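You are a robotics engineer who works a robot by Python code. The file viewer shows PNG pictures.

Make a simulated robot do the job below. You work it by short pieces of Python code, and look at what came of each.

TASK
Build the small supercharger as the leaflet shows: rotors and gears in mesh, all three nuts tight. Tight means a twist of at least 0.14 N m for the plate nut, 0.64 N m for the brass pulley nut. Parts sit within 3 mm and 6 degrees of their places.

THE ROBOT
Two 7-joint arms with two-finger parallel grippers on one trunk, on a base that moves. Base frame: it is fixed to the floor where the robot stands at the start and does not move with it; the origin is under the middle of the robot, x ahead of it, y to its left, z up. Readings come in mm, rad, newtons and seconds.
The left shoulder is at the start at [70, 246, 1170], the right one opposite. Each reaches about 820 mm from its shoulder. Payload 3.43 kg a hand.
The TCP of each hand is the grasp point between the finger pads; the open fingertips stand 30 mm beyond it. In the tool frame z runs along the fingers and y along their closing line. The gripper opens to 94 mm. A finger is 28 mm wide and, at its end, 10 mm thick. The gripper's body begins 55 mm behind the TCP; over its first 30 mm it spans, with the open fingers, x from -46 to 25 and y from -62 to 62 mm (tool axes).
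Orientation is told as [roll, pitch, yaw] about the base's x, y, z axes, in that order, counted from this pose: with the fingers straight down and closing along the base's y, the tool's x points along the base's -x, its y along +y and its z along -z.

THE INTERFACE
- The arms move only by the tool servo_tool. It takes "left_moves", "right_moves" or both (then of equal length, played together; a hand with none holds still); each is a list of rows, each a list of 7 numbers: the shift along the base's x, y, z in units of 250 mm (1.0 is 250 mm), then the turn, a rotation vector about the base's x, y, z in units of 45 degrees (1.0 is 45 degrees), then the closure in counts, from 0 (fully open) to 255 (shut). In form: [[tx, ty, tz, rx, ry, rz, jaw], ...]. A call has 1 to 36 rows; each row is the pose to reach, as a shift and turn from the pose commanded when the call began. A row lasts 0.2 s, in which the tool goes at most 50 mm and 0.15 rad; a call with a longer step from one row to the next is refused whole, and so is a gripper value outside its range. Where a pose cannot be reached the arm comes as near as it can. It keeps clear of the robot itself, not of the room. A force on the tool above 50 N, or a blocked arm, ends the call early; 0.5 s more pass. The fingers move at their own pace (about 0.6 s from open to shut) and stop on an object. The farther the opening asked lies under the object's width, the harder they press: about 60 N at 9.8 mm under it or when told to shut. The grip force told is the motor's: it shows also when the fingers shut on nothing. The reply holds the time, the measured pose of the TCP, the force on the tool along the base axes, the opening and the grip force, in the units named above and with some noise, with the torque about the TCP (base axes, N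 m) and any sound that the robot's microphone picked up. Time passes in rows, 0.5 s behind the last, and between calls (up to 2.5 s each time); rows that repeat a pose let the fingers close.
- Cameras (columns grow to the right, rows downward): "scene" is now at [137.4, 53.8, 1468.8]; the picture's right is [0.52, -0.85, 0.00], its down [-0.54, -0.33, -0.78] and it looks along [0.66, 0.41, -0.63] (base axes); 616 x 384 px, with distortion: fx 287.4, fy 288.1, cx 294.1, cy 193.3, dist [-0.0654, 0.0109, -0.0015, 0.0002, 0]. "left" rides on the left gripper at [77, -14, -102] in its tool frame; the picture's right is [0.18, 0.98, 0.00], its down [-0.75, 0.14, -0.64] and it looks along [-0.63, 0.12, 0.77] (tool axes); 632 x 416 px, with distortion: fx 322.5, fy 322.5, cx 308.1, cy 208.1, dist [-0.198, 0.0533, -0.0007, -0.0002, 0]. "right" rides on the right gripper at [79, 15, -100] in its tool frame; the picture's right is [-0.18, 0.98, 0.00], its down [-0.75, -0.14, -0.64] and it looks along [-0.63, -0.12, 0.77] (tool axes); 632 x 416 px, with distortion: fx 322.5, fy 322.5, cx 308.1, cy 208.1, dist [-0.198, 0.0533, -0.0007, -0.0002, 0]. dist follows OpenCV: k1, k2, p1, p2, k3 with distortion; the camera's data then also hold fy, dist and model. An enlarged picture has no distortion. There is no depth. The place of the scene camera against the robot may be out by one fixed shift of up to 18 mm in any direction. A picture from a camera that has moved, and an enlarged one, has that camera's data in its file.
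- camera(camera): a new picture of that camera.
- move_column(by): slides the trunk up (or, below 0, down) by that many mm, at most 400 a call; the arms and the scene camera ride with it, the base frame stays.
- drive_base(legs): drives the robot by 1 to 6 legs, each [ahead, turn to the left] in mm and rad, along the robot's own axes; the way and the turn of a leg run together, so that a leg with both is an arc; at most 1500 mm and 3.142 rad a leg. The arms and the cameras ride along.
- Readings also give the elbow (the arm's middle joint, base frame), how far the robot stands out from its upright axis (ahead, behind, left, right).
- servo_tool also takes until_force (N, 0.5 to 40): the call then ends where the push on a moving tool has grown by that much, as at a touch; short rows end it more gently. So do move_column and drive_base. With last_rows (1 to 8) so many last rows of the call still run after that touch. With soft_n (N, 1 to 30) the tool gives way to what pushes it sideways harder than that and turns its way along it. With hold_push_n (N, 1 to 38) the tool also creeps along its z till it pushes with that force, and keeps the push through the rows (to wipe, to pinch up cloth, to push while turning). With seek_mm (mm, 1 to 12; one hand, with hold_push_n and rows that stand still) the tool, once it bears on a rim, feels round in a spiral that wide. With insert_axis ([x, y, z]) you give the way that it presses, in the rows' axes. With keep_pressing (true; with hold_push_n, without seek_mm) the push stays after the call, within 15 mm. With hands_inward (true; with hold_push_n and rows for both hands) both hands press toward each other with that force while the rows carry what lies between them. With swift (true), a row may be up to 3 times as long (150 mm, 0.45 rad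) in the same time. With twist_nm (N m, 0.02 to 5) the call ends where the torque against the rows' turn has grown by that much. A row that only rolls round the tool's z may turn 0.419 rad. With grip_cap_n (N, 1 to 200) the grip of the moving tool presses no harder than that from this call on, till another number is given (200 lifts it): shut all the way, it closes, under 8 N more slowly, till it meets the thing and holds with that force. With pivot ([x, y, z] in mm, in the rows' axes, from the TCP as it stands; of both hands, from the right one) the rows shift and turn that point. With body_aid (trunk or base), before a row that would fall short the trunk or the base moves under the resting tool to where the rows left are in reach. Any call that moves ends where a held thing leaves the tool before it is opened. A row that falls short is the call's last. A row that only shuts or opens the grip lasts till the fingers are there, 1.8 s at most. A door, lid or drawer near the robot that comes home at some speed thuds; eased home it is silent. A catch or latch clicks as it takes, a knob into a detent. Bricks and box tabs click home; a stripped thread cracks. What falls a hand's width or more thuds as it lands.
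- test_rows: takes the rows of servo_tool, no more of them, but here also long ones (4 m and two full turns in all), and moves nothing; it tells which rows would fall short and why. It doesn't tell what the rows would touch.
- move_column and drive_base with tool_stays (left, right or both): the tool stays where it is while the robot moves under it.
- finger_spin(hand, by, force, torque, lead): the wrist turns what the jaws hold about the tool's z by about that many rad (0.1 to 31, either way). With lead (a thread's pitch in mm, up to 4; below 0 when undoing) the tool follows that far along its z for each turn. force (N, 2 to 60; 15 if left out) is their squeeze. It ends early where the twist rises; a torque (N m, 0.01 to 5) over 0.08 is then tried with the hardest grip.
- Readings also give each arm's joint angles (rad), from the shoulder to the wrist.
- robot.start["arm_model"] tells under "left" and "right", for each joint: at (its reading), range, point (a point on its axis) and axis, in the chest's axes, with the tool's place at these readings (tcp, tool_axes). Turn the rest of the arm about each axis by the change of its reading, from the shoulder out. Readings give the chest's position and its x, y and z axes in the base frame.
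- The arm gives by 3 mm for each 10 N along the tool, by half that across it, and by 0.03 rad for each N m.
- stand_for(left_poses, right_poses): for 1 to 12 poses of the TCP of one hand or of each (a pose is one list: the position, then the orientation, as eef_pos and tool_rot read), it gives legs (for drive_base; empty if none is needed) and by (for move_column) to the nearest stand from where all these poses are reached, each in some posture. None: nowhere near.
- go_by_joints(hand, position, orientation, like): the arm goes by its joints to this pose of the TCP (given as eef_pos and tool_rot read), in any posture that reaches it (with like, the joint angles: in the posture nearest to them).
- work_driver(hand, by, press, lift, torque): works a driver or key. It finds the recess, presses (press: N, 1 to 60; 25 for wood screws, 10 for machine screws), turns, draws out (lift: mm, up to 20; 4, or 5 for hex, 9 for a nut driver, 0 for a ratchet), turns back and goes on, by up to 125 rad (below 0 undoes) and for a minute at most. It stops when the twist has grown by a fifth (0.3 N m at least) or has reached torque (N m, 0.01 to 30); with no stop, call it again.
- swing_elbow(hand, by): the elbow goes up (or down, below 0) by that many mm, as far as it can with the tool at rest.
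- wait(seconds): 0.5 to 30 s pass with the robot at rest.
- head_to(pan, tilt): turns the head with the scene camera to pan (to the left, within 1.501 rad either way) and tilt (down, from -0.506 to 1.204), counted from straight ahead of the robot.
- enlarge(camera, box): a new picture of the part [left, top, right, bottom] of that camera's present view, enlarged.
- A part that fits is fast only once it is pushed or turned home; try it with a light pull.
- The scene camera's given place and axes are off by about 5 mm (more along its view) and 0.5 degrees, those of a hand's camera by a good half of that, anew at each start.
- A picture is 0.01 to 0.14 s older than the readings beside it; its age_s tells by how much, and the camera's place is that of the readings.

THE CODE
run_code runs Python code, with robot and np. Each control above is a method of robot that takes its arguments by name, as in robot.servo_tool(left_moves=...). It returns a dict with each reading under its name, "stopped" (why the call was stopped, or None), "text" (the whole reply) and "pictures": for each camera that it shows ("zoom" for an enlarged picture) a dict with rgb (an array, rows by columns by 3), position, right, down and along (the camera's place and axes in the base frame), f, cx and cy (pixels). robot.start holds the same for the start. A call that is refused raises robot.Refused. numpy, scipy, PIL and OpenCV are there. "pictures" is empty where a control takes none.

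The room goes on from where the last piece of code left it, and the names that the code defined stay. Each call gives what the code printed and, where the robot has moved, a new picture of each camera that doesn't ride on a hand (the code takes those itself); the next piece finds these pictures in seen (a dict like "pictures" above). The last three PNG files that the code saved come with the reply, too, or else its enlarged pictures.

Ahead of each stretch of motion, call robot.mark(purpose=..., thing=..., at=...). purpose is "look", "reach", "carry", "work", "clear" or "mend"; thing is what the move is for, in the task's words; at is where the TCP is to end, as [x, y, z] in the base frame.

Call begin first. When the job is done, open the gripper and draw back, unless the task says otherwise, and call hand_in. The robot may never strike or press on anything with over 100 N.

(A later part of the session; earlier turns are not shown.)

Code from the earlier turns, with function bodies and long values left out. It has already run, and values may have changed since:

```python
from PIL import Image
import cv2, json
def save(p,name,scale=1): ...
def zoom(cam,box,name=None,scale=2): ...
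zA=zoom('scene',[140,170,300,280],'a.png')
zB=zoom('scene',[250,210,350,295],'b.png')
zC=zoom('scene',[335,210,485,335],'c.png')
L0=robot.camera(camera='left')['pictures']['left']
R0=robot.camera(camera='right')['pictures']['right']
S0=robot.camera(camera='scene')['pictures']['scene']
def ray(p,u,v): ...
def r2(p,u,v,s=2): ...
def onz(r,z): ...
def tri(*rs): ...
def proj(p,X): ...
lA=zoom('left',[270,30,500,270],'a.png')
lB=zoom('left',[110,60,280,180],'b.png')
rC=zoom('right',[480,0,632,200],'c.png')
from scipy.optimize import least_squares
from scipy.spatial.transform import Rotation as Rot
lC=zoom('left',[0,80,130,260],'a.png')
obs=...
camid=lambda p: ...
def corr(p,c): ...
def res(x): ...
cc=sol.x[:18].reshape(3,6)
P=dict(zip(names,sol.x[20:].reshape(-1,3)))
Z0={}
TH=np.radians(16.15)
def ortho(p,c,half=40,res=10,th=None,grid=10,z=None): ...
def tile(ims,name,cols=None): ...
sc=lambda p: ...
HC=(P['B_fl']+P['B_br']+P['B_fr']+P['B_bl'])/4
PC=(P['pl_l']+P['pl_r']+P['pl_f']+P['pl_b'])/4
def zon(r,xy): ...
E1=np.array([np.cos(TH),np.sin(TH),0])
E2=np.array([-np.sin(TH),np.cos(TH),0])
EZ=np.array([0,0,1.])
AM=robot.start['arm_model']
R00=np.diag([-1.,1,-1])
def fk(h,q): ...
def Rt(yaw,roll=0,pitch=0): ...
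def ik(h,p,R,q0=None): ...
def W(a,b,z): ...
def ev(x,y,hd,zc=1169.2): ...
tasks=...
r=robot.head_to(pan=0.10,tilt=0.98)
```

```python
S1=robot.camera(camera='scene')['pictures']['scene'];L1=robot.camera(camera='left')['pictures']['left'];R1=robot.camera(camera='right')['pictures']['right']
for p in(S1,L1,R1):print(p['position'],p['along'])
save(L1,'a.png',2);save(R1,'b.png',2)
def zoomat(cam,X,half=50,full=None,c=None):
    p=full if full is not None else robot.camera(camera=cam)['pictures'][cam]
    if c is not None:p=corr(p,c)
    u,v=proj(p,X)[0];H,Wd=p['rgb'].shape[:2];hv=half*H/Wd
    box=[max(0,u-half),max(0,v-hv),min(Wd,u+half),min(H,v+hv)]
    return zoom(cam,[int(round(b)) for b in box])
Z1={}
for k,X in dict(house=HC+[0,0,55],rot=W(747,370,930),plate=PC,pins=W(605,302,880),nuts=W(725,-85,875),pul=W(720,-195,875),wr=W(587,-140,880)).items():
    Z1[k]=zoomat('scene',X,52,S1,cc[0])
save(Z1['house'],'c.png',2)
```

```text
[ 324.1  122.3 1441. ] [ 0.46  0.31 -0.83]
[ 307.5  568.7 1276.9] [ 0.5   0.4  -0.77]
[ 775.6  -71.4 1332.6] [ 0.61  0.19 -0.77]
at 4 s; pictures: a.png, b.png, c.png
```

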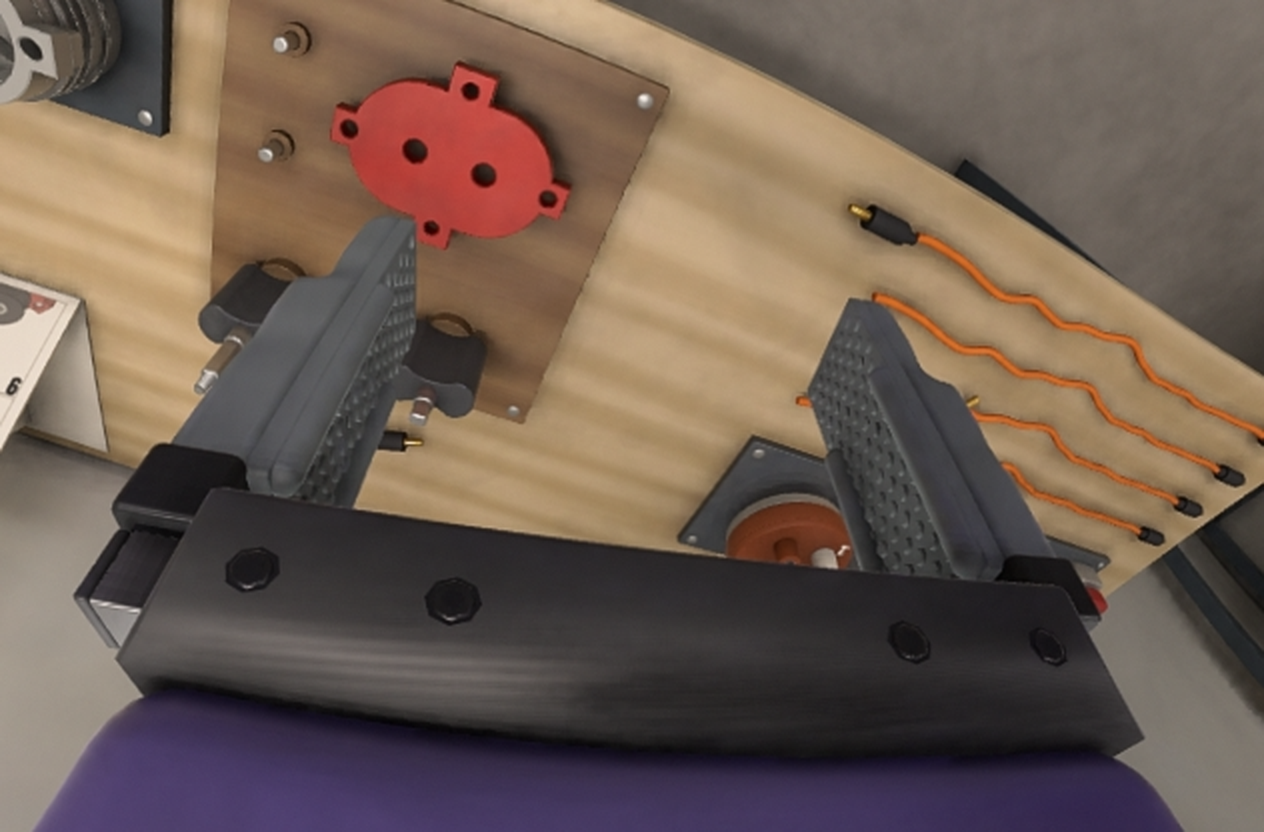

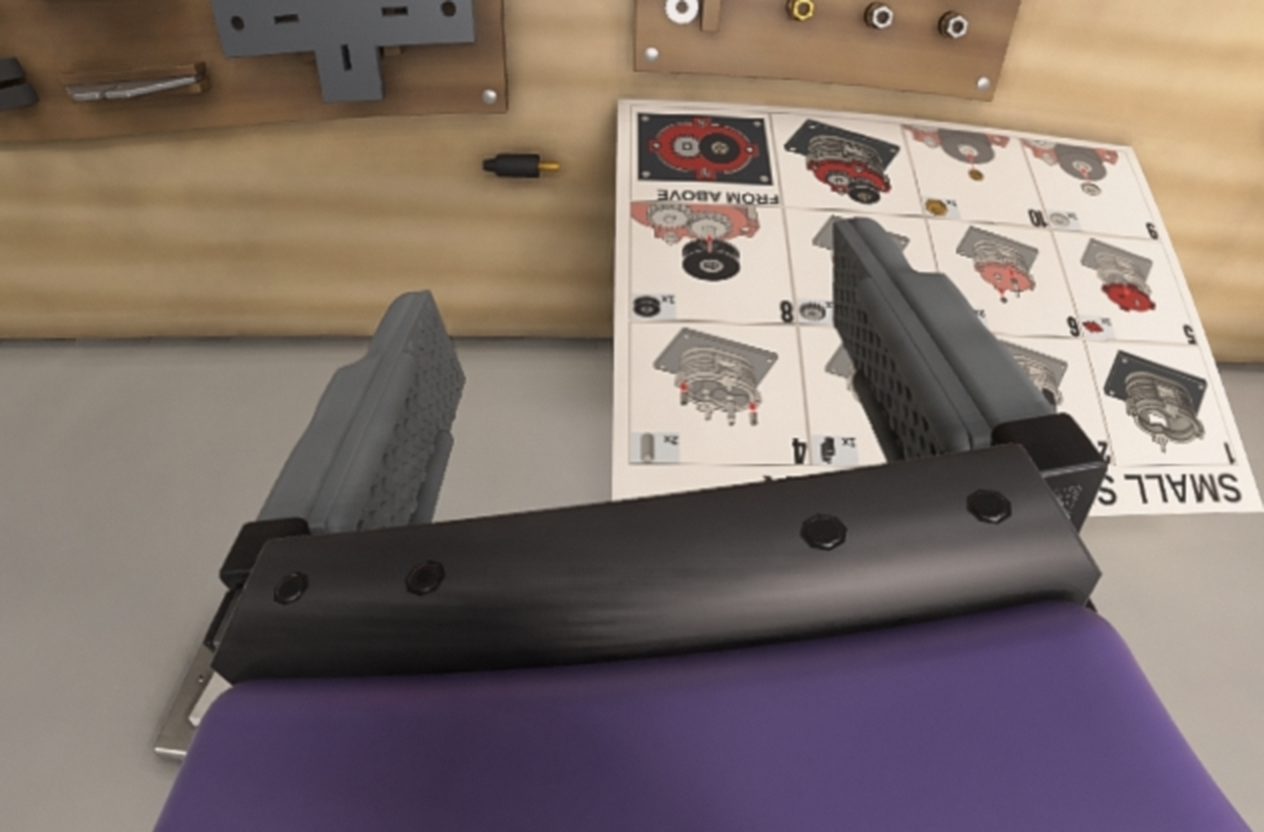

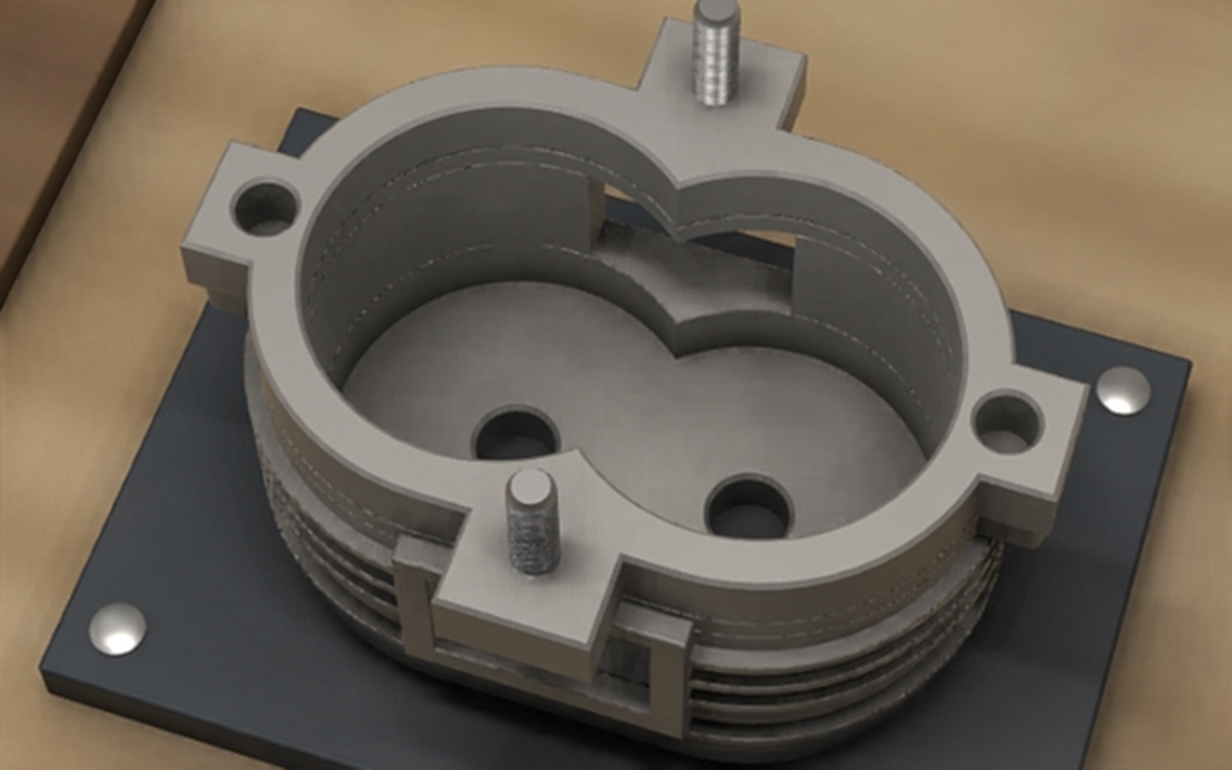

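```python
from scipy.ndimage import map_coordinates,gaussian_filter1d
def cid(p):
    if 'cam' in p:return p['cam']
    raise KeyError
def axes(p):
    A=np.array([p['right'],p['down'],p['along']],float).T
    u,s,vt=np.linalg.svd(A);return u@vt
CAL={'scene':np.zeros(9),'left':np.zeros(6),'right':np.zeros(6)}
def cal(p,C=None):
    c=(C or CAL)[p['cam']];A=axes(p);q=dict(p)
    q['position']=np.array(p['position'])+A@c[:3]
    if p['cam']=='scene':q['position']=q['position']+Rot.from_euler('z',p.get('hd',0.489)).apply(c[6:9])
    B=A@Rot.from_rotvec(c[3:6]).as_matrix()
    q['right'],q['down'],q['along']=B.T
    return q
for p in[zA,zB,zC,S0]+list(Z0.values()):p['cam']='scene';p['hd']=0.
for p in[S1]+list(Z1.values()):p['cam']='scene'
for p in(lA,lB,lC,L0,L1):p['cam']='left'
for p in(rC,R0,R1):p['cam']='right'
def snap(cam):
    p=robot.camera(camera=cam)['pictures'][cam];p['cam']=cam;return p
def zat(cam,X,half=52,full=None):
    p=full if full is not None else snap(cam)
    u,v=proj(cal(p),X)[0];H,Wd=p['rgb'].shape[:2];hv=half*H/Wd
    u=np.clip(u,half,Wd-half);v=np.clip(v,hv,H-hv)
    z=zoom(cam,[int(round(b)) for b in[u-half,v-hv,u+half,v+hv]]);z['cam']=cam;return z
def fitcirc(p,X,r,dr=2.0,sign=0,arc=None,it=4,fixr=False):
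    X=np.array(X,float);img=p['rgb'].astype(np.float32)
    ang=np.radians(np.arange(0,360,4) if arc is None else np.concatenate([np.arange(a,b,3) for a,b in arc]))
    D=np.c_[np.cos(ang),np.sin(ang),0*ang]
    mmpp=np.linalg.norm(X-p['position'])/p['f']
    for k in range(it):
        rr=np.linspace(r-dr,r+dr,61);q=proj(p,(X+rr[None,:,None]*D[:,None,:]).reshape(-1,3))
        pr=np.stack([map_coordinates(img[...,c],[q[:,1],q[:,0]],order=1,mode='nearest') for c in range(3)],-1).reshape(len(ang),-1,3)
        g=gaussian_filter1d(pr,max(1,0.7*mmpp/(rr[1]-rr[0])),axis=1,order=1)
        g=np.linalg.norm(g,axis=2) if sign==0 else sign*g.sum(2)
        j=g[:,2:-2].argmax(1)+2;pts=(X+rr[j][:,None]*D)[:,:2]
        s=least_squares(lambda x:np.linalg.norm(pts-x[:2],axis=1)-(r if fixr else x[2]),np.r_[X[:2],r],loss='cauchy',f_scale=max(0.08,mmpp*0.5))
        X[:2]=s.x[:2];r=r if fixr else s.x[2];dr=max(dr*0.7,min(dr,3*mmpp),0.6)
    return X,r,float(np.mean(np.abs(s.fun)<max(0.2,mmpp))),pts
def showc(p,X,r,half=None,n=240,label=''):
    half=half or r*1.9;im=ortho(p,X,half,n/2/half,grid=0).copy();m=im.shape[0]
    for a in np.radians(np.arange(0,360,15)):cv2.circle(im,(int(m/2+r*m/2/half*np.cos(a)),int(m/2+r*m/2/half*np.sin(a))),1,(0,255,0),-1)
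    cv2.drawMarker(im,(m//2,m//2),(0,255,255),0,8);cv2.putText(im,label,(2,14),0,0.45,(255,255,0),1);return im
OB=[(p,k,(u+.5)/2-.5,(v+.5)/2-.5,1.0) for k in obs for p,u,v in obs[k]]
def addman(p,d,s=2,sig=1.0):
    for k,(u,v) in d.items():OB.append((p,k,(u+.5)/s-.5,(v+.5)/s-.5,sig))
addman(L1,dict(A_fl=(645,101),A_bl=(514,410),B_bl=(145,117),pl_f=(470,91),pl_l=(549,199),pl_r=(349,128),pl_b=(431,228),pl_cl=(483,174),pl_cr=(414,150),pin1=(281,45),pin2=(265,154),dow_l=(31,47),rotLtop=(203,388)),sig=0.7)
addman(R1,dict(C_br=(651,54),C_bl=(983,84),nut1=(955,26),nut2=(880,16),brass=(802,9)),sig=0.7)
addman(Z1['house'],dict(B_fl=(117,629),B_br=(1123,390),dow_l=(266,207),dow_r=(1009,422),stud_f=(532,486),hole_l=(516,440),hole_r=(750,511)))
addman(zB,dict(dow_r=(871,324),stud_b=(677,89)))
P['A_bl']=W(798,516,864.4);P['dow_r']=W(601,63,938);P['stud_b']=W(647,127,963);P['hole_l']=W(601,149,878);P['hole_r']=W(601,105,878)
SAME=[['A_fl','A_fr','A_br','A_bl','C_fl','C_fr','C_bl','C_br'],['B_fl','B_fr','B_br','B_bl'],['dow_l','dow_r'],['stud_f','stud_b'],['hole_l','hole_r'],['pl_f','pl_b','pl_l','pl_r','pl_cl','pl_cr'],['nut1','nut2','brass'],['pin1','pin2']]
POSE={}
def bundle(verbose=True,extra=None):
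    global CAL
    nm=sorted({o[1] for o in OB});ix={k:i for i,k in enumerate(nm)}
    pics={}
    for o in OB:pics.setdefault(id(o[0]),(o[0],[]))[1].append(o)
    keys=sorted({tuple(np.round(p['position'],1)) for p,_ in pics.values()});kx={k:i for i,k in enumerate(keys)}
    pre=[(p,[ix[o[1]] for o in l],np.array([o[2:4] for o in l]),np.array([o[4] for o in l])[:,None],kx[tuple(np.round(p['position'],1))]) for p,l in pics.values()]
    nk=len(keys)*6
    def unp(x):return {'scene':x[:9],'left':x[9:15],'right':x[15:21]},x[21:21+nk].reshape(-1,6),x[21+nk:].reshape(-1,3)
    def f(x):
        C,K,X=unp(x);o=[]
        for p,i,uv,sg,k in pre:o.append(((proj(corr(cal(p,C),K[k]),X[i])-uv)/sg).ravel())
        o+=[x[:3]/4,x[3:6]/0.007,x[6:9]/10,x[9:12]/2.5,x[12:15]/0.005,x[15:18]/2.5,x[18:21]/0.005,K[:,:3].ravel()/0.15,K[:,3:].ravel()/0.0004]
        for g in SAME:
            z=X[[ix[k] for k in g if k in ix],2]
            if len(z)>1:o.append((z-z.mean())/0.1)
        o.append(((X-np.array([P[k] for k in nm]))/30).ravel())
        if extra:o.append(extra(C,{k:X[ix[k]] for k in nm}))
        return np.concatenate(o)
    x0=np.r_[CAL['scene'],CAL['left'],CAL['right'],np.zeros(nk),np.array([P[k] for k in nm]).ravel()]
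    s=least_squares(f,x0,x_scale='jac',loss='soft_l1',f_scale=2.0,max_nfev=25)
    CAL,K,X=unp(s.x)
    for k in nm:P[k]=X[ix[k]].copy()
    if verbose:
        print('cost',round(s.cost,1),'n',len(OB))
        cov=np.sqrt(np.diag(np.linalg.inv(s.jac.T@s.jac)))
        for c,i in(('scene',0),('left',9),('right',15)):print(c,CAL[c][:3],np.degrees(CAL[c][3:6]),CAL[c][6:],'sd',cov[i:i+3],np.degrees(cov[i+3:i+6]))
        print('pose res max',np.abs(K[:,:3]).max(),np.degrees(np.abs(K[:,3:]).max()))
        for p,i,uv,sg,k in pre:
            e=np.linalg.norm((proj(corr(cal(p),K[k]),X[i])-uv)/sg,axis=1)
            for j in np.where(e>3)[0]:print(' out',p['cam'],p['position'],nm[i[j]],round(e[j],1))
def B(X):return np.array([X@E1,X@E2,X[2]])
bundle()
for k in P:print(k,B(P[k]))
```

```text
cost 15.5 n 86
scene [-0.48 -2.02  5.61] [ 0.05 -0.02 -0.39] [  0.71   5.11 -14.94] sd [2.91 3.11 3.17] [0.18 0.18 0.12]
left [-2.44  1.08  4.37] [ 0.1   0.05 -0.02] [] sd [1.28 1.88 2.05] [0.15 0.13 0.12]
right [ 1.22  0.86 -2.91] [0.04 0.01 0.2 ] [] sd [2.23 2.2  2.35] [0.22 0.18 0.16]
pose res max 0.028122728355685835 0.006253553424439616
A_fl [535.17 511.62 865.02]
A_fr [534.44 266.15 865.02]
A_br [798.78 266.03 865.02]
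pin1 [572.86 299.33 887.47]
pin2 [642.26 298.89 887.48]
rotLtop [748.7  314.37 994.02]
pl_f [561.71 413.55 890.03]
pl_b [653.29 413.5  890.03]
pl_l [607.75 477.47 890.03]
pl_r [607.32 349.76 890.03]
pl_cl [607.37 435.31 890.04]
pl_cr [607.35 391.41 890.04]
B_fl [551.5  203.66 867.02]
B_fr [551.4   46.5  867.02]
stud_f [556.96 124.62 963.03]
dow_l [602.61 188.6  938.19]
C_fr [ 533.71 -259.95  865.02]
C_br [ 797.25 -259.3   865.02]
washer [ 763.91 -241.37  867.89]
pulley [ 692.34 -213.77  886.3 ]
gear2 [ 686.74 -132.02  875.7 ]
brass [ 760.31 -162.54  877.71]
nut2 [ 760.44 -108.02  877.72]
nut1 [760.76 -53.59 877.72]
C_fl [534.06 -15.75 865.02]
ring [588.38 -65.91 881.85]
C_bl [798.04 -15.97 865.02]
B_br [652.43  46.38 867.02]
B_bl [653.28 203.53 867.02]
gear1 [710.28 -46.31 875.1 ]
A_bl [798.31 510.89 865.02]
dow_r [602.35  60.81 938.18]
stud_b [647.78 124.68 963.03]
hole_l [602.8  146.97 878.42]
hole_r [602.46 103.02 878.42]
at 4 s; pictures: none, as the robot has not moved
```

```python
MOUNT={'left':dict(t=np.array([77.2,-14.1,-101.6]),R=np.array(AM['left']['tool_axes'])@axes(L0)),
       'right':dict(t=np.array([79.0,15.4,-100.3]),R=np.array(AM['right']['tool_axes'])@axes(R0))}
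def tool(p):
    m=MOUNT[p['cam']];R=axes(p)@m['R'].T
    return np.array(p['position'])-R@m['t'],R
def pose(h):return tool(snap(h))
def yawof(R):return np.degrees(np.arctan2(-R[1,0],-R[0,0])-TH)
def RY(deg):return Rt(TH+np.radians(deg))
def cnt(mm):return float(np.clip(255*(1-mm/94.),0,255))
JAW={'left':0.,'right':0.};LOG={'left':[],'right':[]};CMD={}
def plan(p0,R0_,j0,wps,v=40.,w=0.125,sm=2.0):
    # wps: (p,R,jaw[,speed])
    ps=[p0];Rs=[R0_];js=[j0];ts=[0.]
    for wp in wps:
        p=ps[-1] if wp[0] is None else np.array(wp[0],float);R=Rs[-1] if wp[1] is None else wp[1];j=js[-1] if wp[2] is None else wp[2]
        vv=wp[3] if len(wp)>3 else v
        dt=max(np.linalg.norm(p-ps[-1])/vv,Rot.from_matrix(R@Rs[-1].T).magnitude()/w,abs(j-js[-1])/90,0.01)
        ps.append(p);Rs.append(R);js.append(j);ts.append(ts[-1]+dt)
    rv=[np.zeros(3)]
    for R in Rs[1:]:
        x=Rot.from_matrix(R@R0_.T).as_rotvec();n=np.linalg.norm(x)
        if n>1e-6:
            y=x*(1-2*np.pi/n)
            if np.linalg.norm(y-rv[-1])<np.linalg.norm(x-rv[-1]):x=y
        rv.append(x)
    Y=np.c_[np.array(ps)-p0,np.array(rv),js];n=int(np.ceil(ts[-1]+sm));rows=[]
    ts=np.array(ts)*(n-sm)/ts[-1]
    for k in range(1,n+1):
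        tt=np.linspace(k-sm,k,21);y=np.array([np.interp(tt,ts,Y[:,i]).mean() for i in range(7)])
        rows.append([*(y[:3]/250),*(y[3:6]/(np.pi/4)),float(np.clip(y[6],0,255))])
    return rows,ps[-1],Rs[-1],js[-1]
def rep(h,r,full=False):
    p,R=pose(h);LOG[h].append(R.T@(np.array(r[h+'_eef_pos'])-p))
    tilt=np.degrees([R[:,2]@E1,R[:,2]@E2])
    print(h,'t',r['t'],'tcp',B(p),'yaw %.2f'%yawof(R),'tilt',tilt,'F',B(np.array(r[h+'_wrist_force'])),'T',B(np.array(r[h+'_ft_torque'])),'open',r[h+'_opening'],'grip',r[h+'_gripper_force'],'stopped',r['stopped'])
    known=('t:','left_','right_','trunk','robot x','stands','chest','head')
    for l in r['text'].split('\n'):
        if full or not l.startswith(known):print('   ',l)
    return p,R
def move(h,wps,v=40.,w=0.125,sm=2.0,test=False,hold=0,start=None,**kw):
    p0,R0_=start if start is not None else (CMD[h] if h in CMD else pose(h))
    rows,p,R,j=plan(p0,R0_,JAW[h],wps,v,w,sm);rows+=[rows[-1]]*hold
    if test:
        print(len(rows),robot.test_rows(**{h+'_moves':rows})['text']);return
    r=robot.servo_tool(**{h+'_moves':rows},**kw);JAW[h]=j
    q=rep(h,r)
    if r['stopped'] or any(k in kw for k in('hold_push_n','soft_n')):CMD.pop(h,None)
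    else:CMD[h]=(p,R)
    return r
def mark(purpose,thing,at):robot.mark(purpose=purpose,thing=thing,at=[float(round(x,1)) for x in at])
tg=np.r_[P['rotLtop'][:2],1060]
wps=[(tg+[0,0,30]-20*E1,RY(-85),cnt(60)),(tg,RY(-90),cnt(50))]
move('left',wps,test=True)
mark('reach','long rotor',np.r_[tg[:2],980])
r=move('left',wps);print(B(tg),r['left_joint angles'])
L2=snap('left');save(L2,'a.png',2)
```

```text
17 every row is in reach
left t 7.7 tcp [ 747.95  314.89 1060.91] yaw -90.04 tilt [-0.06  0.05] F [-0.25 -0.14 -0.3 ] T [-0.01 -0.02 -0.02] open 49.9 grip 0.0 stopped None
    left joints allow a turn about the tool's z of: [4.363, -1.571]
[ 748.7   314.37 1060.  ] [2.002, 0.607, 1.152, 1.354, 1.382, 1.808, 1.456]
at 8 s; pictures: scene, a.png
```

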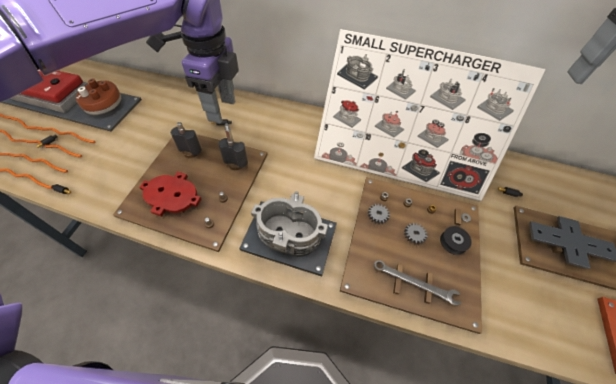

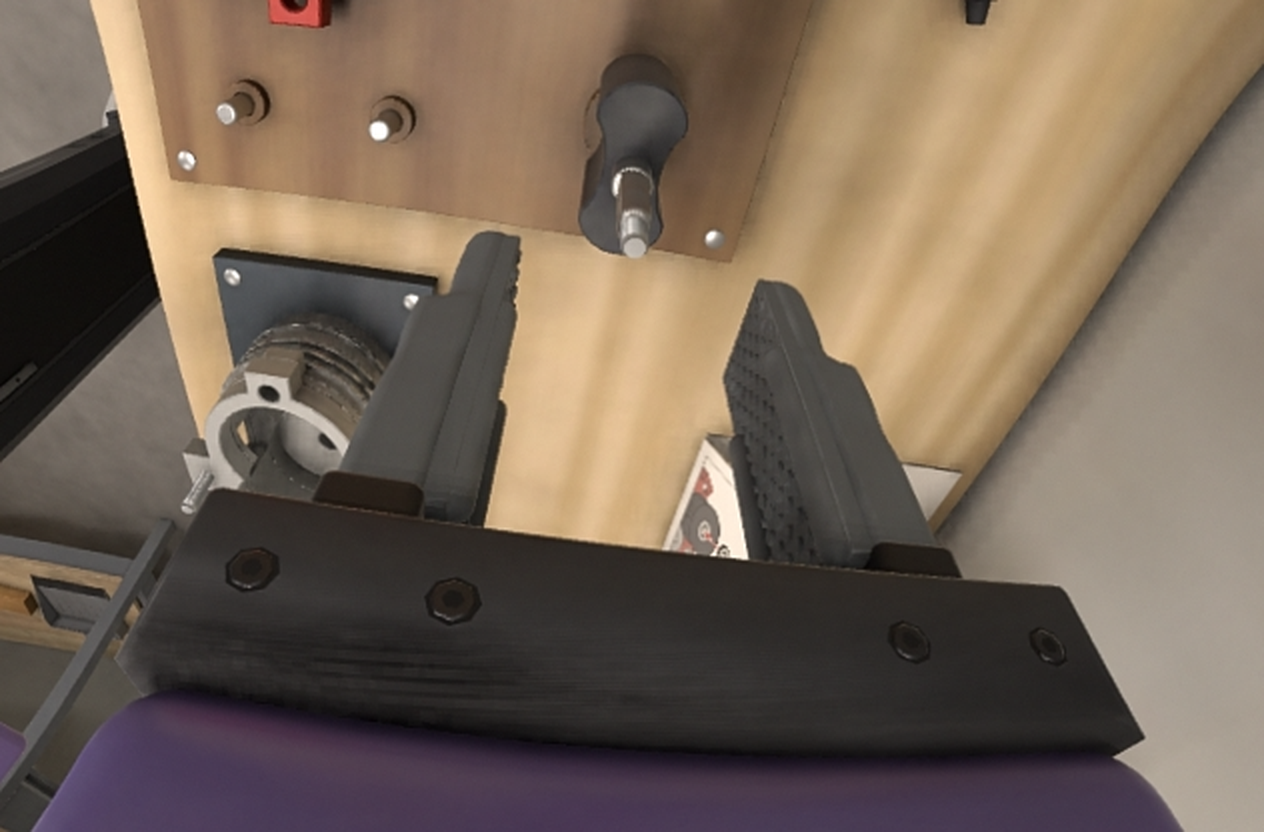

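```python
RAD=dict(rivet=4.5,pin=3.3,stud=3.0,rot=3.0,dow=5.2,pl_c=7.2,pl_f=4.7,pl_b=4.7,pl_l=5.2,pl_r=5.2,hol=7.2,nut=4.5,bra=4.5,was=10.3,pul=11.8)
def radof(k):
    if k[:2] in('A_','B_','C_'):return RAD['rivet']
    for n in RAD:
        if k.startswith(n):return RAD[n]
PEND=[]
def auto(cam,names,name='a.png',dr=2.0,pics=None):
    global PEND
    full=snap(cam) if pics is None else None;ims=[];PEND=[]
    for k in names:
        z=zat(cam,P[k],52,full) if pics is None else pics[k]
        c=cal(z);r0=radof(k)
        X,r,ok,_=fitcirc(c,P[k],r0,dr if r0>4 else min(dr,1.2))
        u,v=proj(c,X)[0];mmpp=np.linalg.norm(X-c['position'])/c['f']
        PEND.append((z,k,u,v,max(0.6,0.15/mmpp)));print(k,'d',B(X-P[k])[:2],'r %.2f ok %.2f'%(r,ok))
        ims.append(showc(c,X,r,half=max(8,r*1.7),label=k))
    tile(ims,name,min(5,len(ims)))
def accept(skip=()):
    global PEND
    OB.extend([o for o in PEND if o[1] not in skip]);PEND=[]
auto('left',['A_fr','A_br','B_fl','B_bl','pin1','pin2','rotLtop','dow_l','stud_f'],dr=3)
zr=zat('left',np.r_[P['rotLtop'][:2],960],70);save(zr,'b.png',2)
```

```text
A_fr d [-1.21  1.47] r 5.52 ok 0.36
A_br d [-2.11  0.39] r 2.89 ok 0.30
B_fl d [-0.88  1.  ] r 5.22 ok 0.40
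B_bl d [1.93 0.13] r 2.79 ok 0.49
pin1 d [-0.13 -0.55] r 3.64 ok 0.51
pin2 d [-0.13 -0.42] r 3.26 ok 0.48
rotLtop d [ 0.23 -0.26] r 2.79 ok 0.32
dow_l d [1.89 1.  ] r 3.63 ok 0.47
stud_f d [0.73 0.5 ] r 3.72 ok 0.49
at 8 s; pictures: a.png, b.png
```

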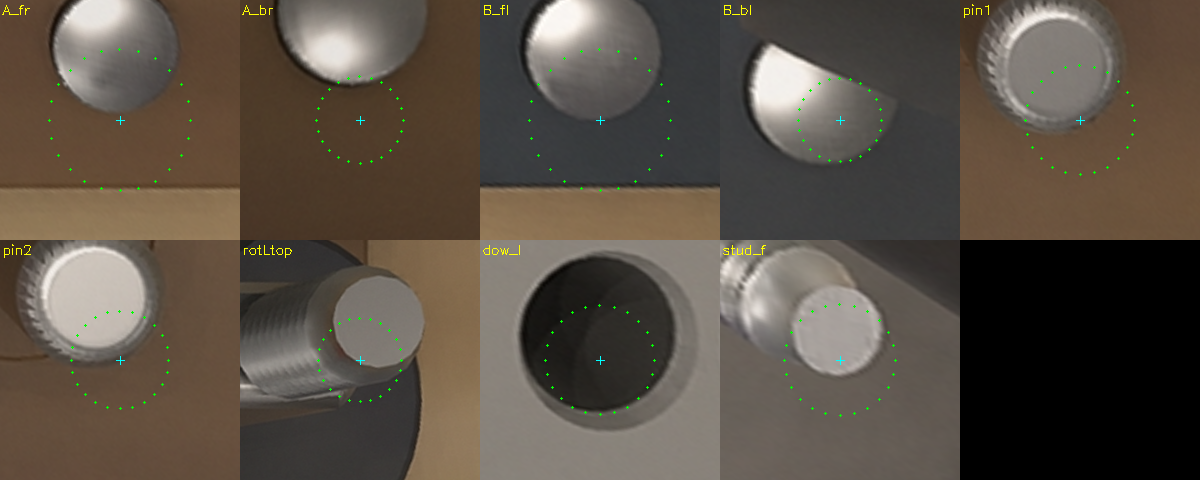

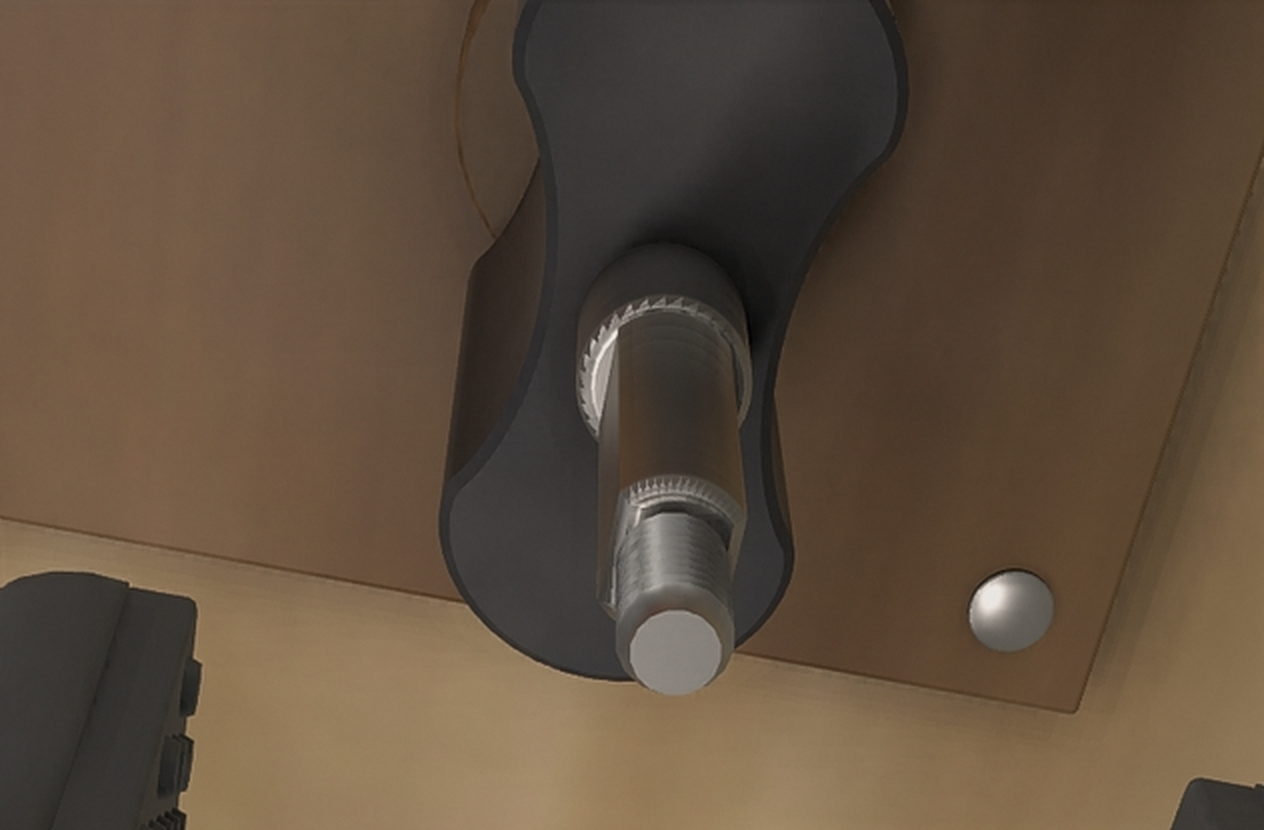

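```python
from scipy.signal import fftconvolve
def hough(p,X,r,search=6,tol=0.12):
    res=12;half=r*(1+tol)+search+1
    im=ortho(p,X,half,res,grid=0).astype(np.float32);n=im.shape[0]
    mmpp=np.linalg.norm(X-p['position'])/p['f']
    im=cv2.GaussianBlur(im,(0,0),max(1,mmpp*res*0.6))
    gx=cv2.Sobel(im,cv2.CV_32F,1,0);gy=cv2.Sobel(im,cv2.CV_32F,0,1)
    a=(gx*gx-gy*gy).sum(2);b=(2*gx*gy).sum(2);m=np.sqrt(np.hypot(a,b))+1e-6
    w=np.tanh(m/60)/m**2;a*=w;b*=w;best=(-1,)
    yy,xx=np.mgrid[:n,:n];ok=np.hypot(xx-n/2,yy-n/2)<search*res
    for rr in np.arange(r*(1-tol),r*(1+tol)+1e-6,0.08):
        k=int(rr*res+4);y,x=np.mgrid[-k:k+1,-k:k+1];d=np.hypot(x,y)+1e-9;ring=np.exp(-0.5*((d-rr*res)/1.2)**2);ring/=ring.sum()
        s=(fftconvolve(a,ring*(x*x-y*y)/d**2,'same')+fftconvolve(b,ring*2*x*y/d**2,'same'))*ok
        j=np.unravel_index(s.argmax(),s.shape)
        if s[j]>best[0]:best=(s[j],rr,j)
    s,rr,(v,u)=best
    return X-((v+.5)/res-half)*E1-((u+.5)/res-half)*E2,rr,s
RAD.update(rivet=4.7,pin=3.5,stud=3.0,rot=3.0,dow=5.9)
def findc(c,X,r0,search=6,tol=0.1):
    X1,r,s=hough(c,np.array(X,float),r0,search,tol)
    X2,r2_,ok,_=fitcirc(c,X1,r,0.35,it=1)
    return X2,r2_,s
def auto(cam,names,name='a.png',search=6,pics=None):
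    global PEND
    full=snap(cam) if pics is None else None;ims=[];PEND=[]
    for k in names:
        z=zat(cam,P[k],52,full) if pics is None else pics[k]
        c=cal(z);X,r,ok=findc(c,P[k],radof(k),search)
        u,v=proj(c,X)[0];mmpp=np.linalg.norm(X-c['position'])/c['f']
        PEND.append((z,k,u,v,max(0.6,(0.25 if k[1]=='_' else 0.12)/mmpp)));print(k,'d',B(X-P[k])[:2],'r %.2f s %.2f'%(r,ok))
        ims.append(showc(c,X,r,half=max(8,r*1.7),label=k))
    tile(ims,name,min(5,len(ims)))
auto('left',['A_fr','A_br','B_fl','pin1','pin2','rotLtop','dow_l','stud_f'])
```

```text
A_fr d [4.28 1.78] r 4.79 s 0.78
A_br d [5.27 0.87] r 4.91 s 0.83
B_fl d [4.04 1.42] r 4.88 s 0.84
pin1 d [3.72 0.87] r 3.71 s 0.68
pin2 d [4.1  1.33] r 3.41 s 0.94
rotLtop d [ 2.78 -1.51] r 3.02 s 0.88
dow_l d [3.62 1.18] r 5.19 s 0.86
stud_f d [2.69 0.69] r 2.95 s 0.93
at 8 s; pictures: a.png
```

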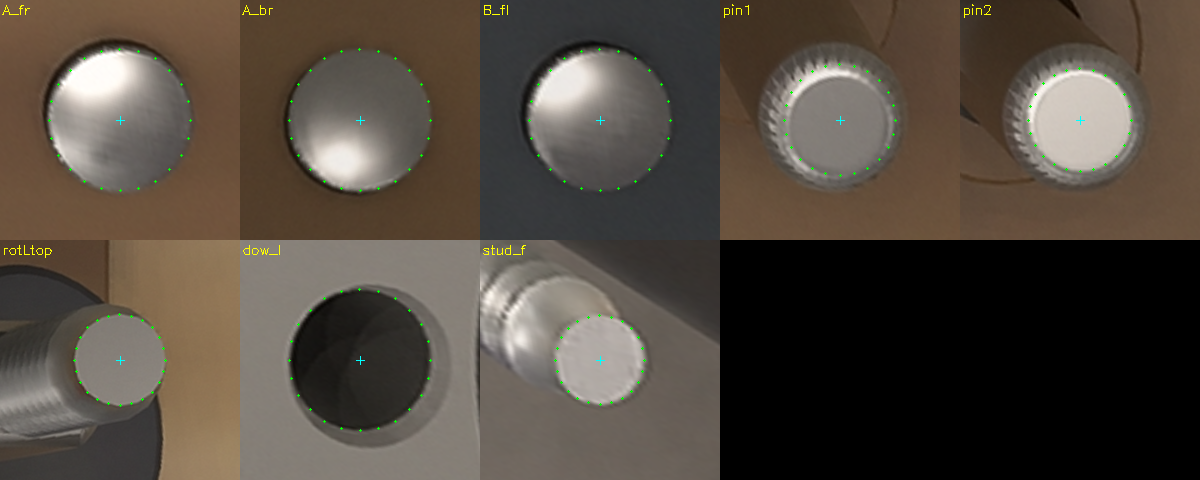

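```python
accept();RAD.update(pin=3.4,dow=5.2,rivet=4.8)
bundle(False)
auto('scene',['A_fl','A_fr','A_br','A_bl','B_fr','C_fl','C_fr','C_bl','C_br','pin1','pin2','rotLtop','stud_b','stud_f','dow_l','dow_r','pl_cl','pl_cr','pl_l','pl_r'],search=3)
zs=zat('scene',W(748,422,950),52);save(zs,'b.png',2)
```

```text
A_fl d [-0.26  0.82] r 4.96 s 0.72
A_fr d [-0.34  0.16] r 4.80 s 0.71
A_br d [-0.93  0.74] r 4.88 s 0.52
A_bl d [-1.76  1.41] r 5.28 s 0.07
B_fr d [-0.59 -0.09] r 4.88 s 0.78
C_fl d [-0.5  -0.28] r 4.64 s 0.62
C_fr d [-0.59 -0.51] r 4.80 s 0.59
C_bl d [-0.09 -0.26] r 4.88 s 0.58
C_br d [-0.01 -1.34] r 4.88 s 0.59
pin1 d [-0.55  0.45] r 3.71 s 0.82
pin2 d [-0.55  0.2 ] r 3.71 s 0.69
rotLtop d [0.92 1.67] r 2.95 s 0.45
stud_b d [0.77 0.09] r 2.95 s 0.59
stud_f d [-0.07  0.03] r 2.89 s 0.81
dow_l d [-0.41 -0.15] r 5.24 s 0.92
dow_r d [-0.73  0.18] r 5.32 s 0.90
pl_cl d [-0.29  0.13] r 7.28 s 0.71
pl_cr d [-0.37  0.21] r 7.28 s 0.78
pl_l d [-0.4   0.01] r 5.24 s 0.67
pl_r d [-0.32 -0.07] r 5.32 s 0.81
at 8 s; pictures: a.png, b.png
```

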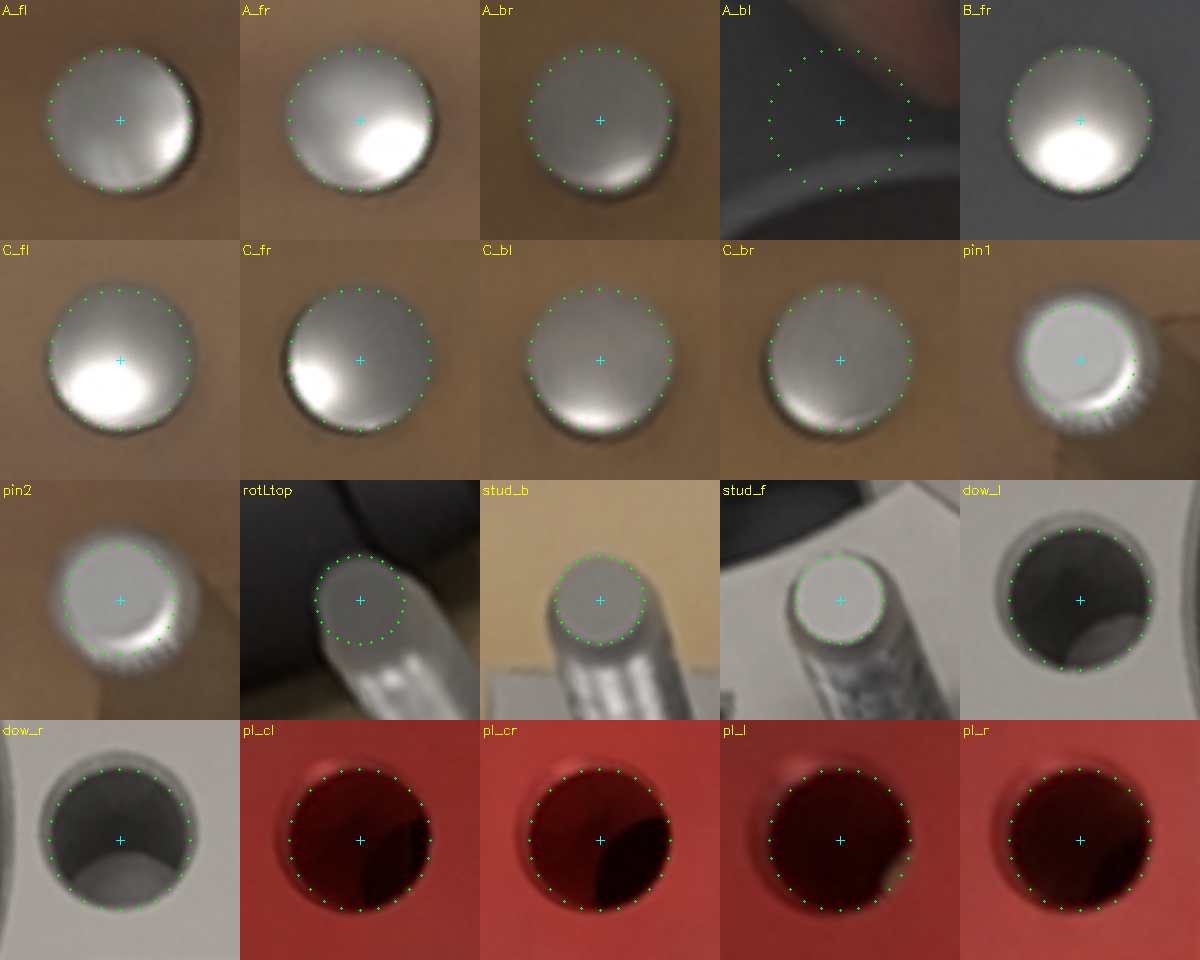

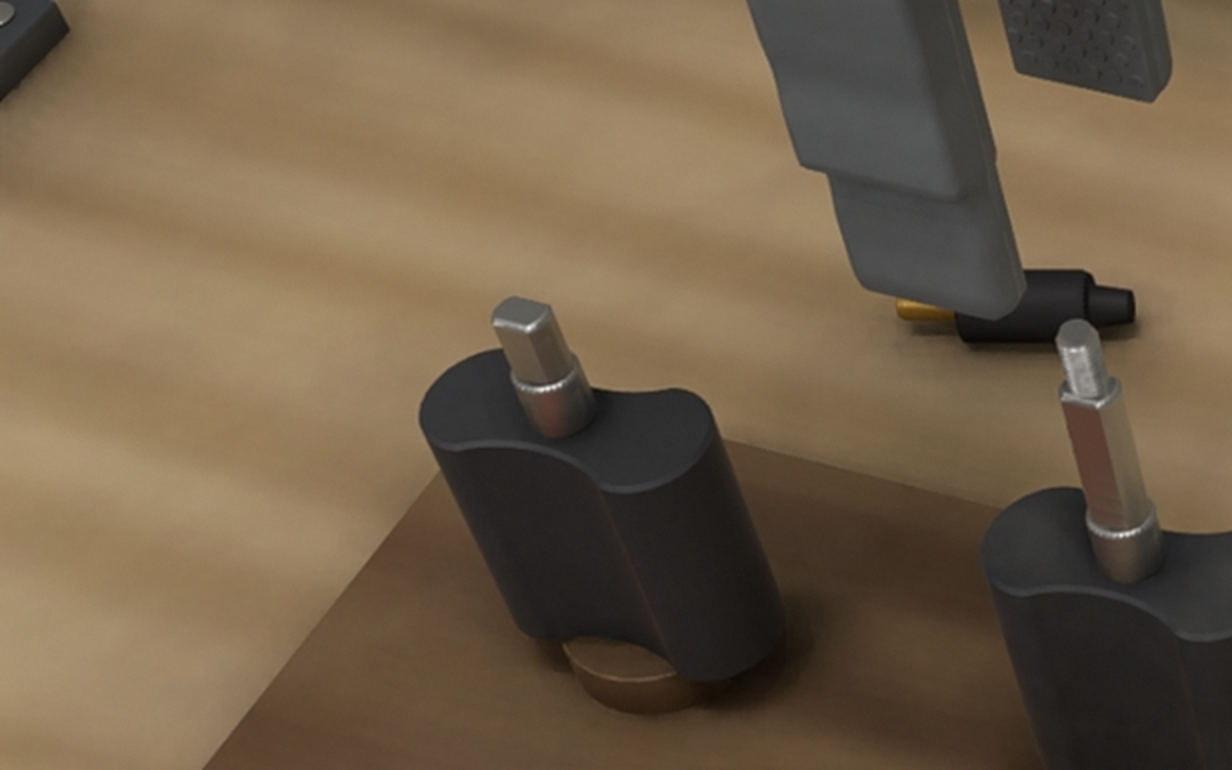

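```python
OB[:]=[(p,k,u,v,s*1.5 if i<86 else s) for i,(p,k,u,v,s) in enumerate(OB)]
accept(skip=['A_bl']);bundle()
for k in['rotLtop','dow_l','dow_r','stud_f','stud_b','hole_l','hole_r','A_fr','B_fl']:print(k,B(P[k]))
def T2W(p,x):
    t,R=tool(p);return t+np.array(x,float)@R.T
def W2T(p,X):
    t,R=tool(p);return (np.array(X)-t)@R
def drawpts(z,Xs,name,s=2):
    im=cv2.resize(z['rgb'],None,fx=s,fy=s,interpolation=cv2.INTER_CUBIC)
    for u,v in proj(cal(z),Xs):cv2.drawMarker(im,(int(round((u+.5)*s-.5)),int(round((v+.5)*s-.5))),(0,255,0),0,9)
    Image.fromarray(im).save(name)
zf=zoom('left',[215,95,425,215]);zf['cam']='left'
drawpts(zf,T2W(zf,[[x,y,30] for x in(-14,14) for y in(-25,25,-35,35)]),'a.png')
```

```text
cost 20.4 n 113
scene [-2.29 -3.18  4.59] [ 0.26  0.15 -0.45] [ -0.15   2.9  -17.31] sd [2.7  2.86 2.93] [0.11 0.12 0.1 ]
left [-3.58  0.58  4.76] [-0.16  0.09 -0.08] [] sd [0.75 1.6  1.92] [0.12 0.11 0.09]
right [-1.83  2.73 -2.14] [-0.16 -0.07  0.16] [] sd [1.74 2.3  2.1 ] [0.22 0.17 0.17]
pose res max 0.03489222098651862 0.009666792872719777
rotLtop [750.23 313.17 996.13]
dow_l [604.68 187.25 936.97]
dow_r [604.21  59.39 936.97]
stud_f [558.44 123.26 962.85]
stud_b [650.42 123.16 962.84]
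hole_l [604.4  145.19 878.89]
hole_r [604.07 101.28 878.89]
A_fr [536.92 265.54 863.36]
B_fl [553.8  202.37 865.46]
at 8 s; pictures: a.png
```

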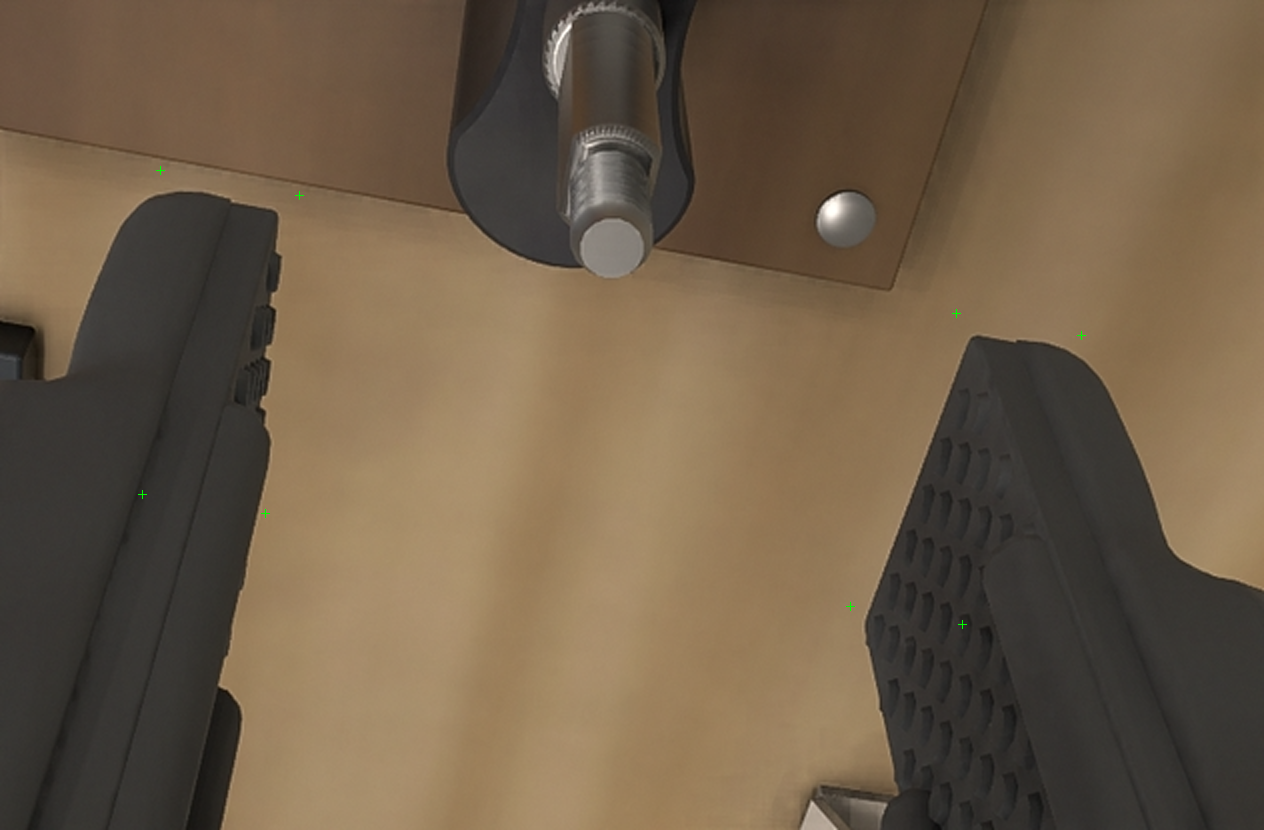

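```python
def onplane_tool(p,toolpic,u,v,ax,val,s=2):
    o,d=r2(cal(p),u,v,s);t,R=tool(toolpic);o=(o-t)@R;d=d@R
    return o+d*(val-o[ax])/d[ax]
for uv in[(975,335),(865,625)]:print('hand',onplane_tool(zf,zf,*uv,1,26.3))
print('hand',onplane_tool(zf,zf,278,211,1,-26.3))
for uv in[(1016,70),(1152,101)]:print('scene',onplane_tool(zs,zf,*uv,1,26.3))
for a,b in[((975,335),(1016,70)),((865,625),(1152,101))]:
    X,e=tri(r2(cal(zf),*a),r2(cal(zs),*b));print(W2T(zf,X),e)
```

```text
hand [13.5  26.3  27.84]
hand [-14.57  26.3   28.37]
hand [ 12.79 -26.3   29.3 ]
scene [13.89 26.3  27.77]
scene [-13.26  26.3   27.84]
[13.7  26.13 27.53] [0.07, 0.07]
[-13.69  25.79  27.22] [0.13, 0.13]
at 8 s; pictures: none, as the robot has not moved
```

```python
def move(h,wps,v=40.,w=0.125,sm=2.0,test=False,hold=0,start=None,**kw):
    p0,R0_=start if start is not None else pose(h)
    rows,p,R,j=plan(p0,R0_,JAW[h],wps,v,w,sm);rows+=[rows[-1]]*hold
    if test:
        print(len(rows),robot.test_rows(**{h+'_moves':rows})['text']);return
    r=robot.servo_tool(**{h+'_moves':rows},**kw);JAW[h]=j
    rep(h,r);return r
def grip(h,mm,**kw):
    j=cnt(mm);r=robot.servo_tool(**{h+'_moves':[[0,0,0,0,0,0,j]]},**kw);JAW[h]=j;rep(h,r);return r
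g=np.r_[P['rotLtop'][:2],980]
mark('reach','long rotor',g)
r=move('left',[(g+[0,0,40],RY(-90),cnt(32)),(g,None,cnt(26),25)])
pre=zat('left',np.r_[g[:2],945],75);save(pre,'a.png',2)
print(W2T(pre,P['rotLtop']))
```

```text
left t 9.1 tcp [749.54 314.25 977.97] yaw -90.08 tilt [-0.16 -0.01] F [-0.79 -0.92  0.  ] T [-0.02 -0.04  0.02] open 25.9 grip 0.1 stopped None
    left joints allow a turn about the tool's z of: [4.538, -1.396]
[ -1.07   0.64 -18.16]
at 9 s; pictures: scene, a.png
```

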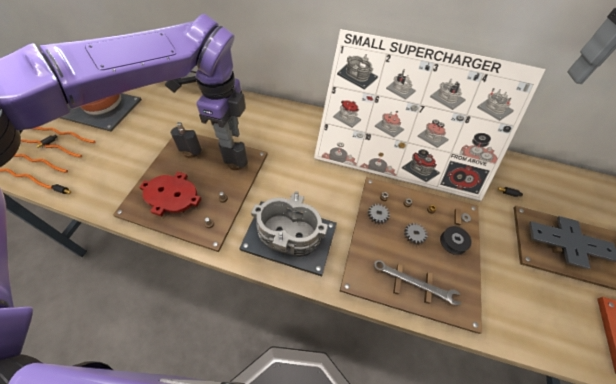

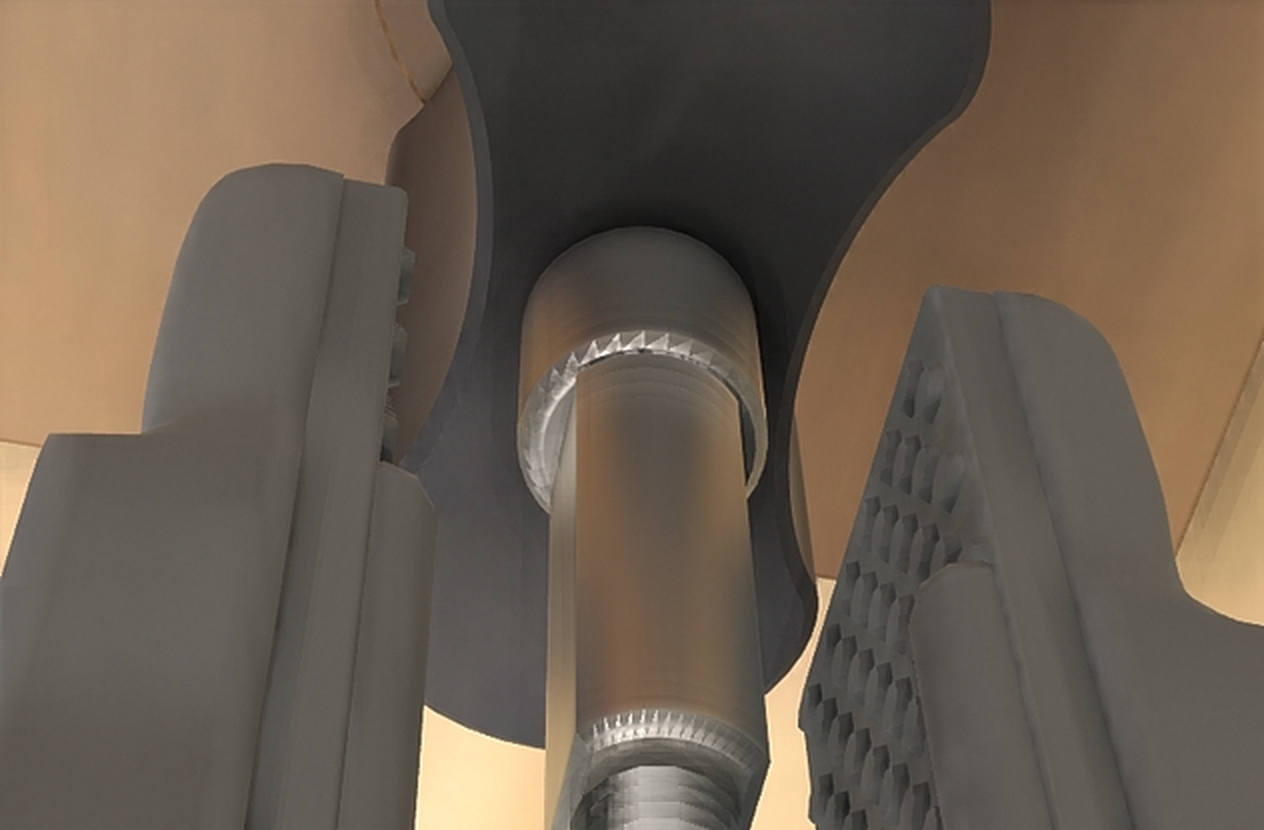

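```python
print(B(pose('left')[0]))
auto('left',['rotLtop'],search=3)
Lg=snap('left');save(Lg,'b.png',2)
```

```text
[749.54 314.25 977.97]
rotLtop d [0.54 0.56] r 3.02 s 0.68
at 9 s; pictures: a.png, b.png
```

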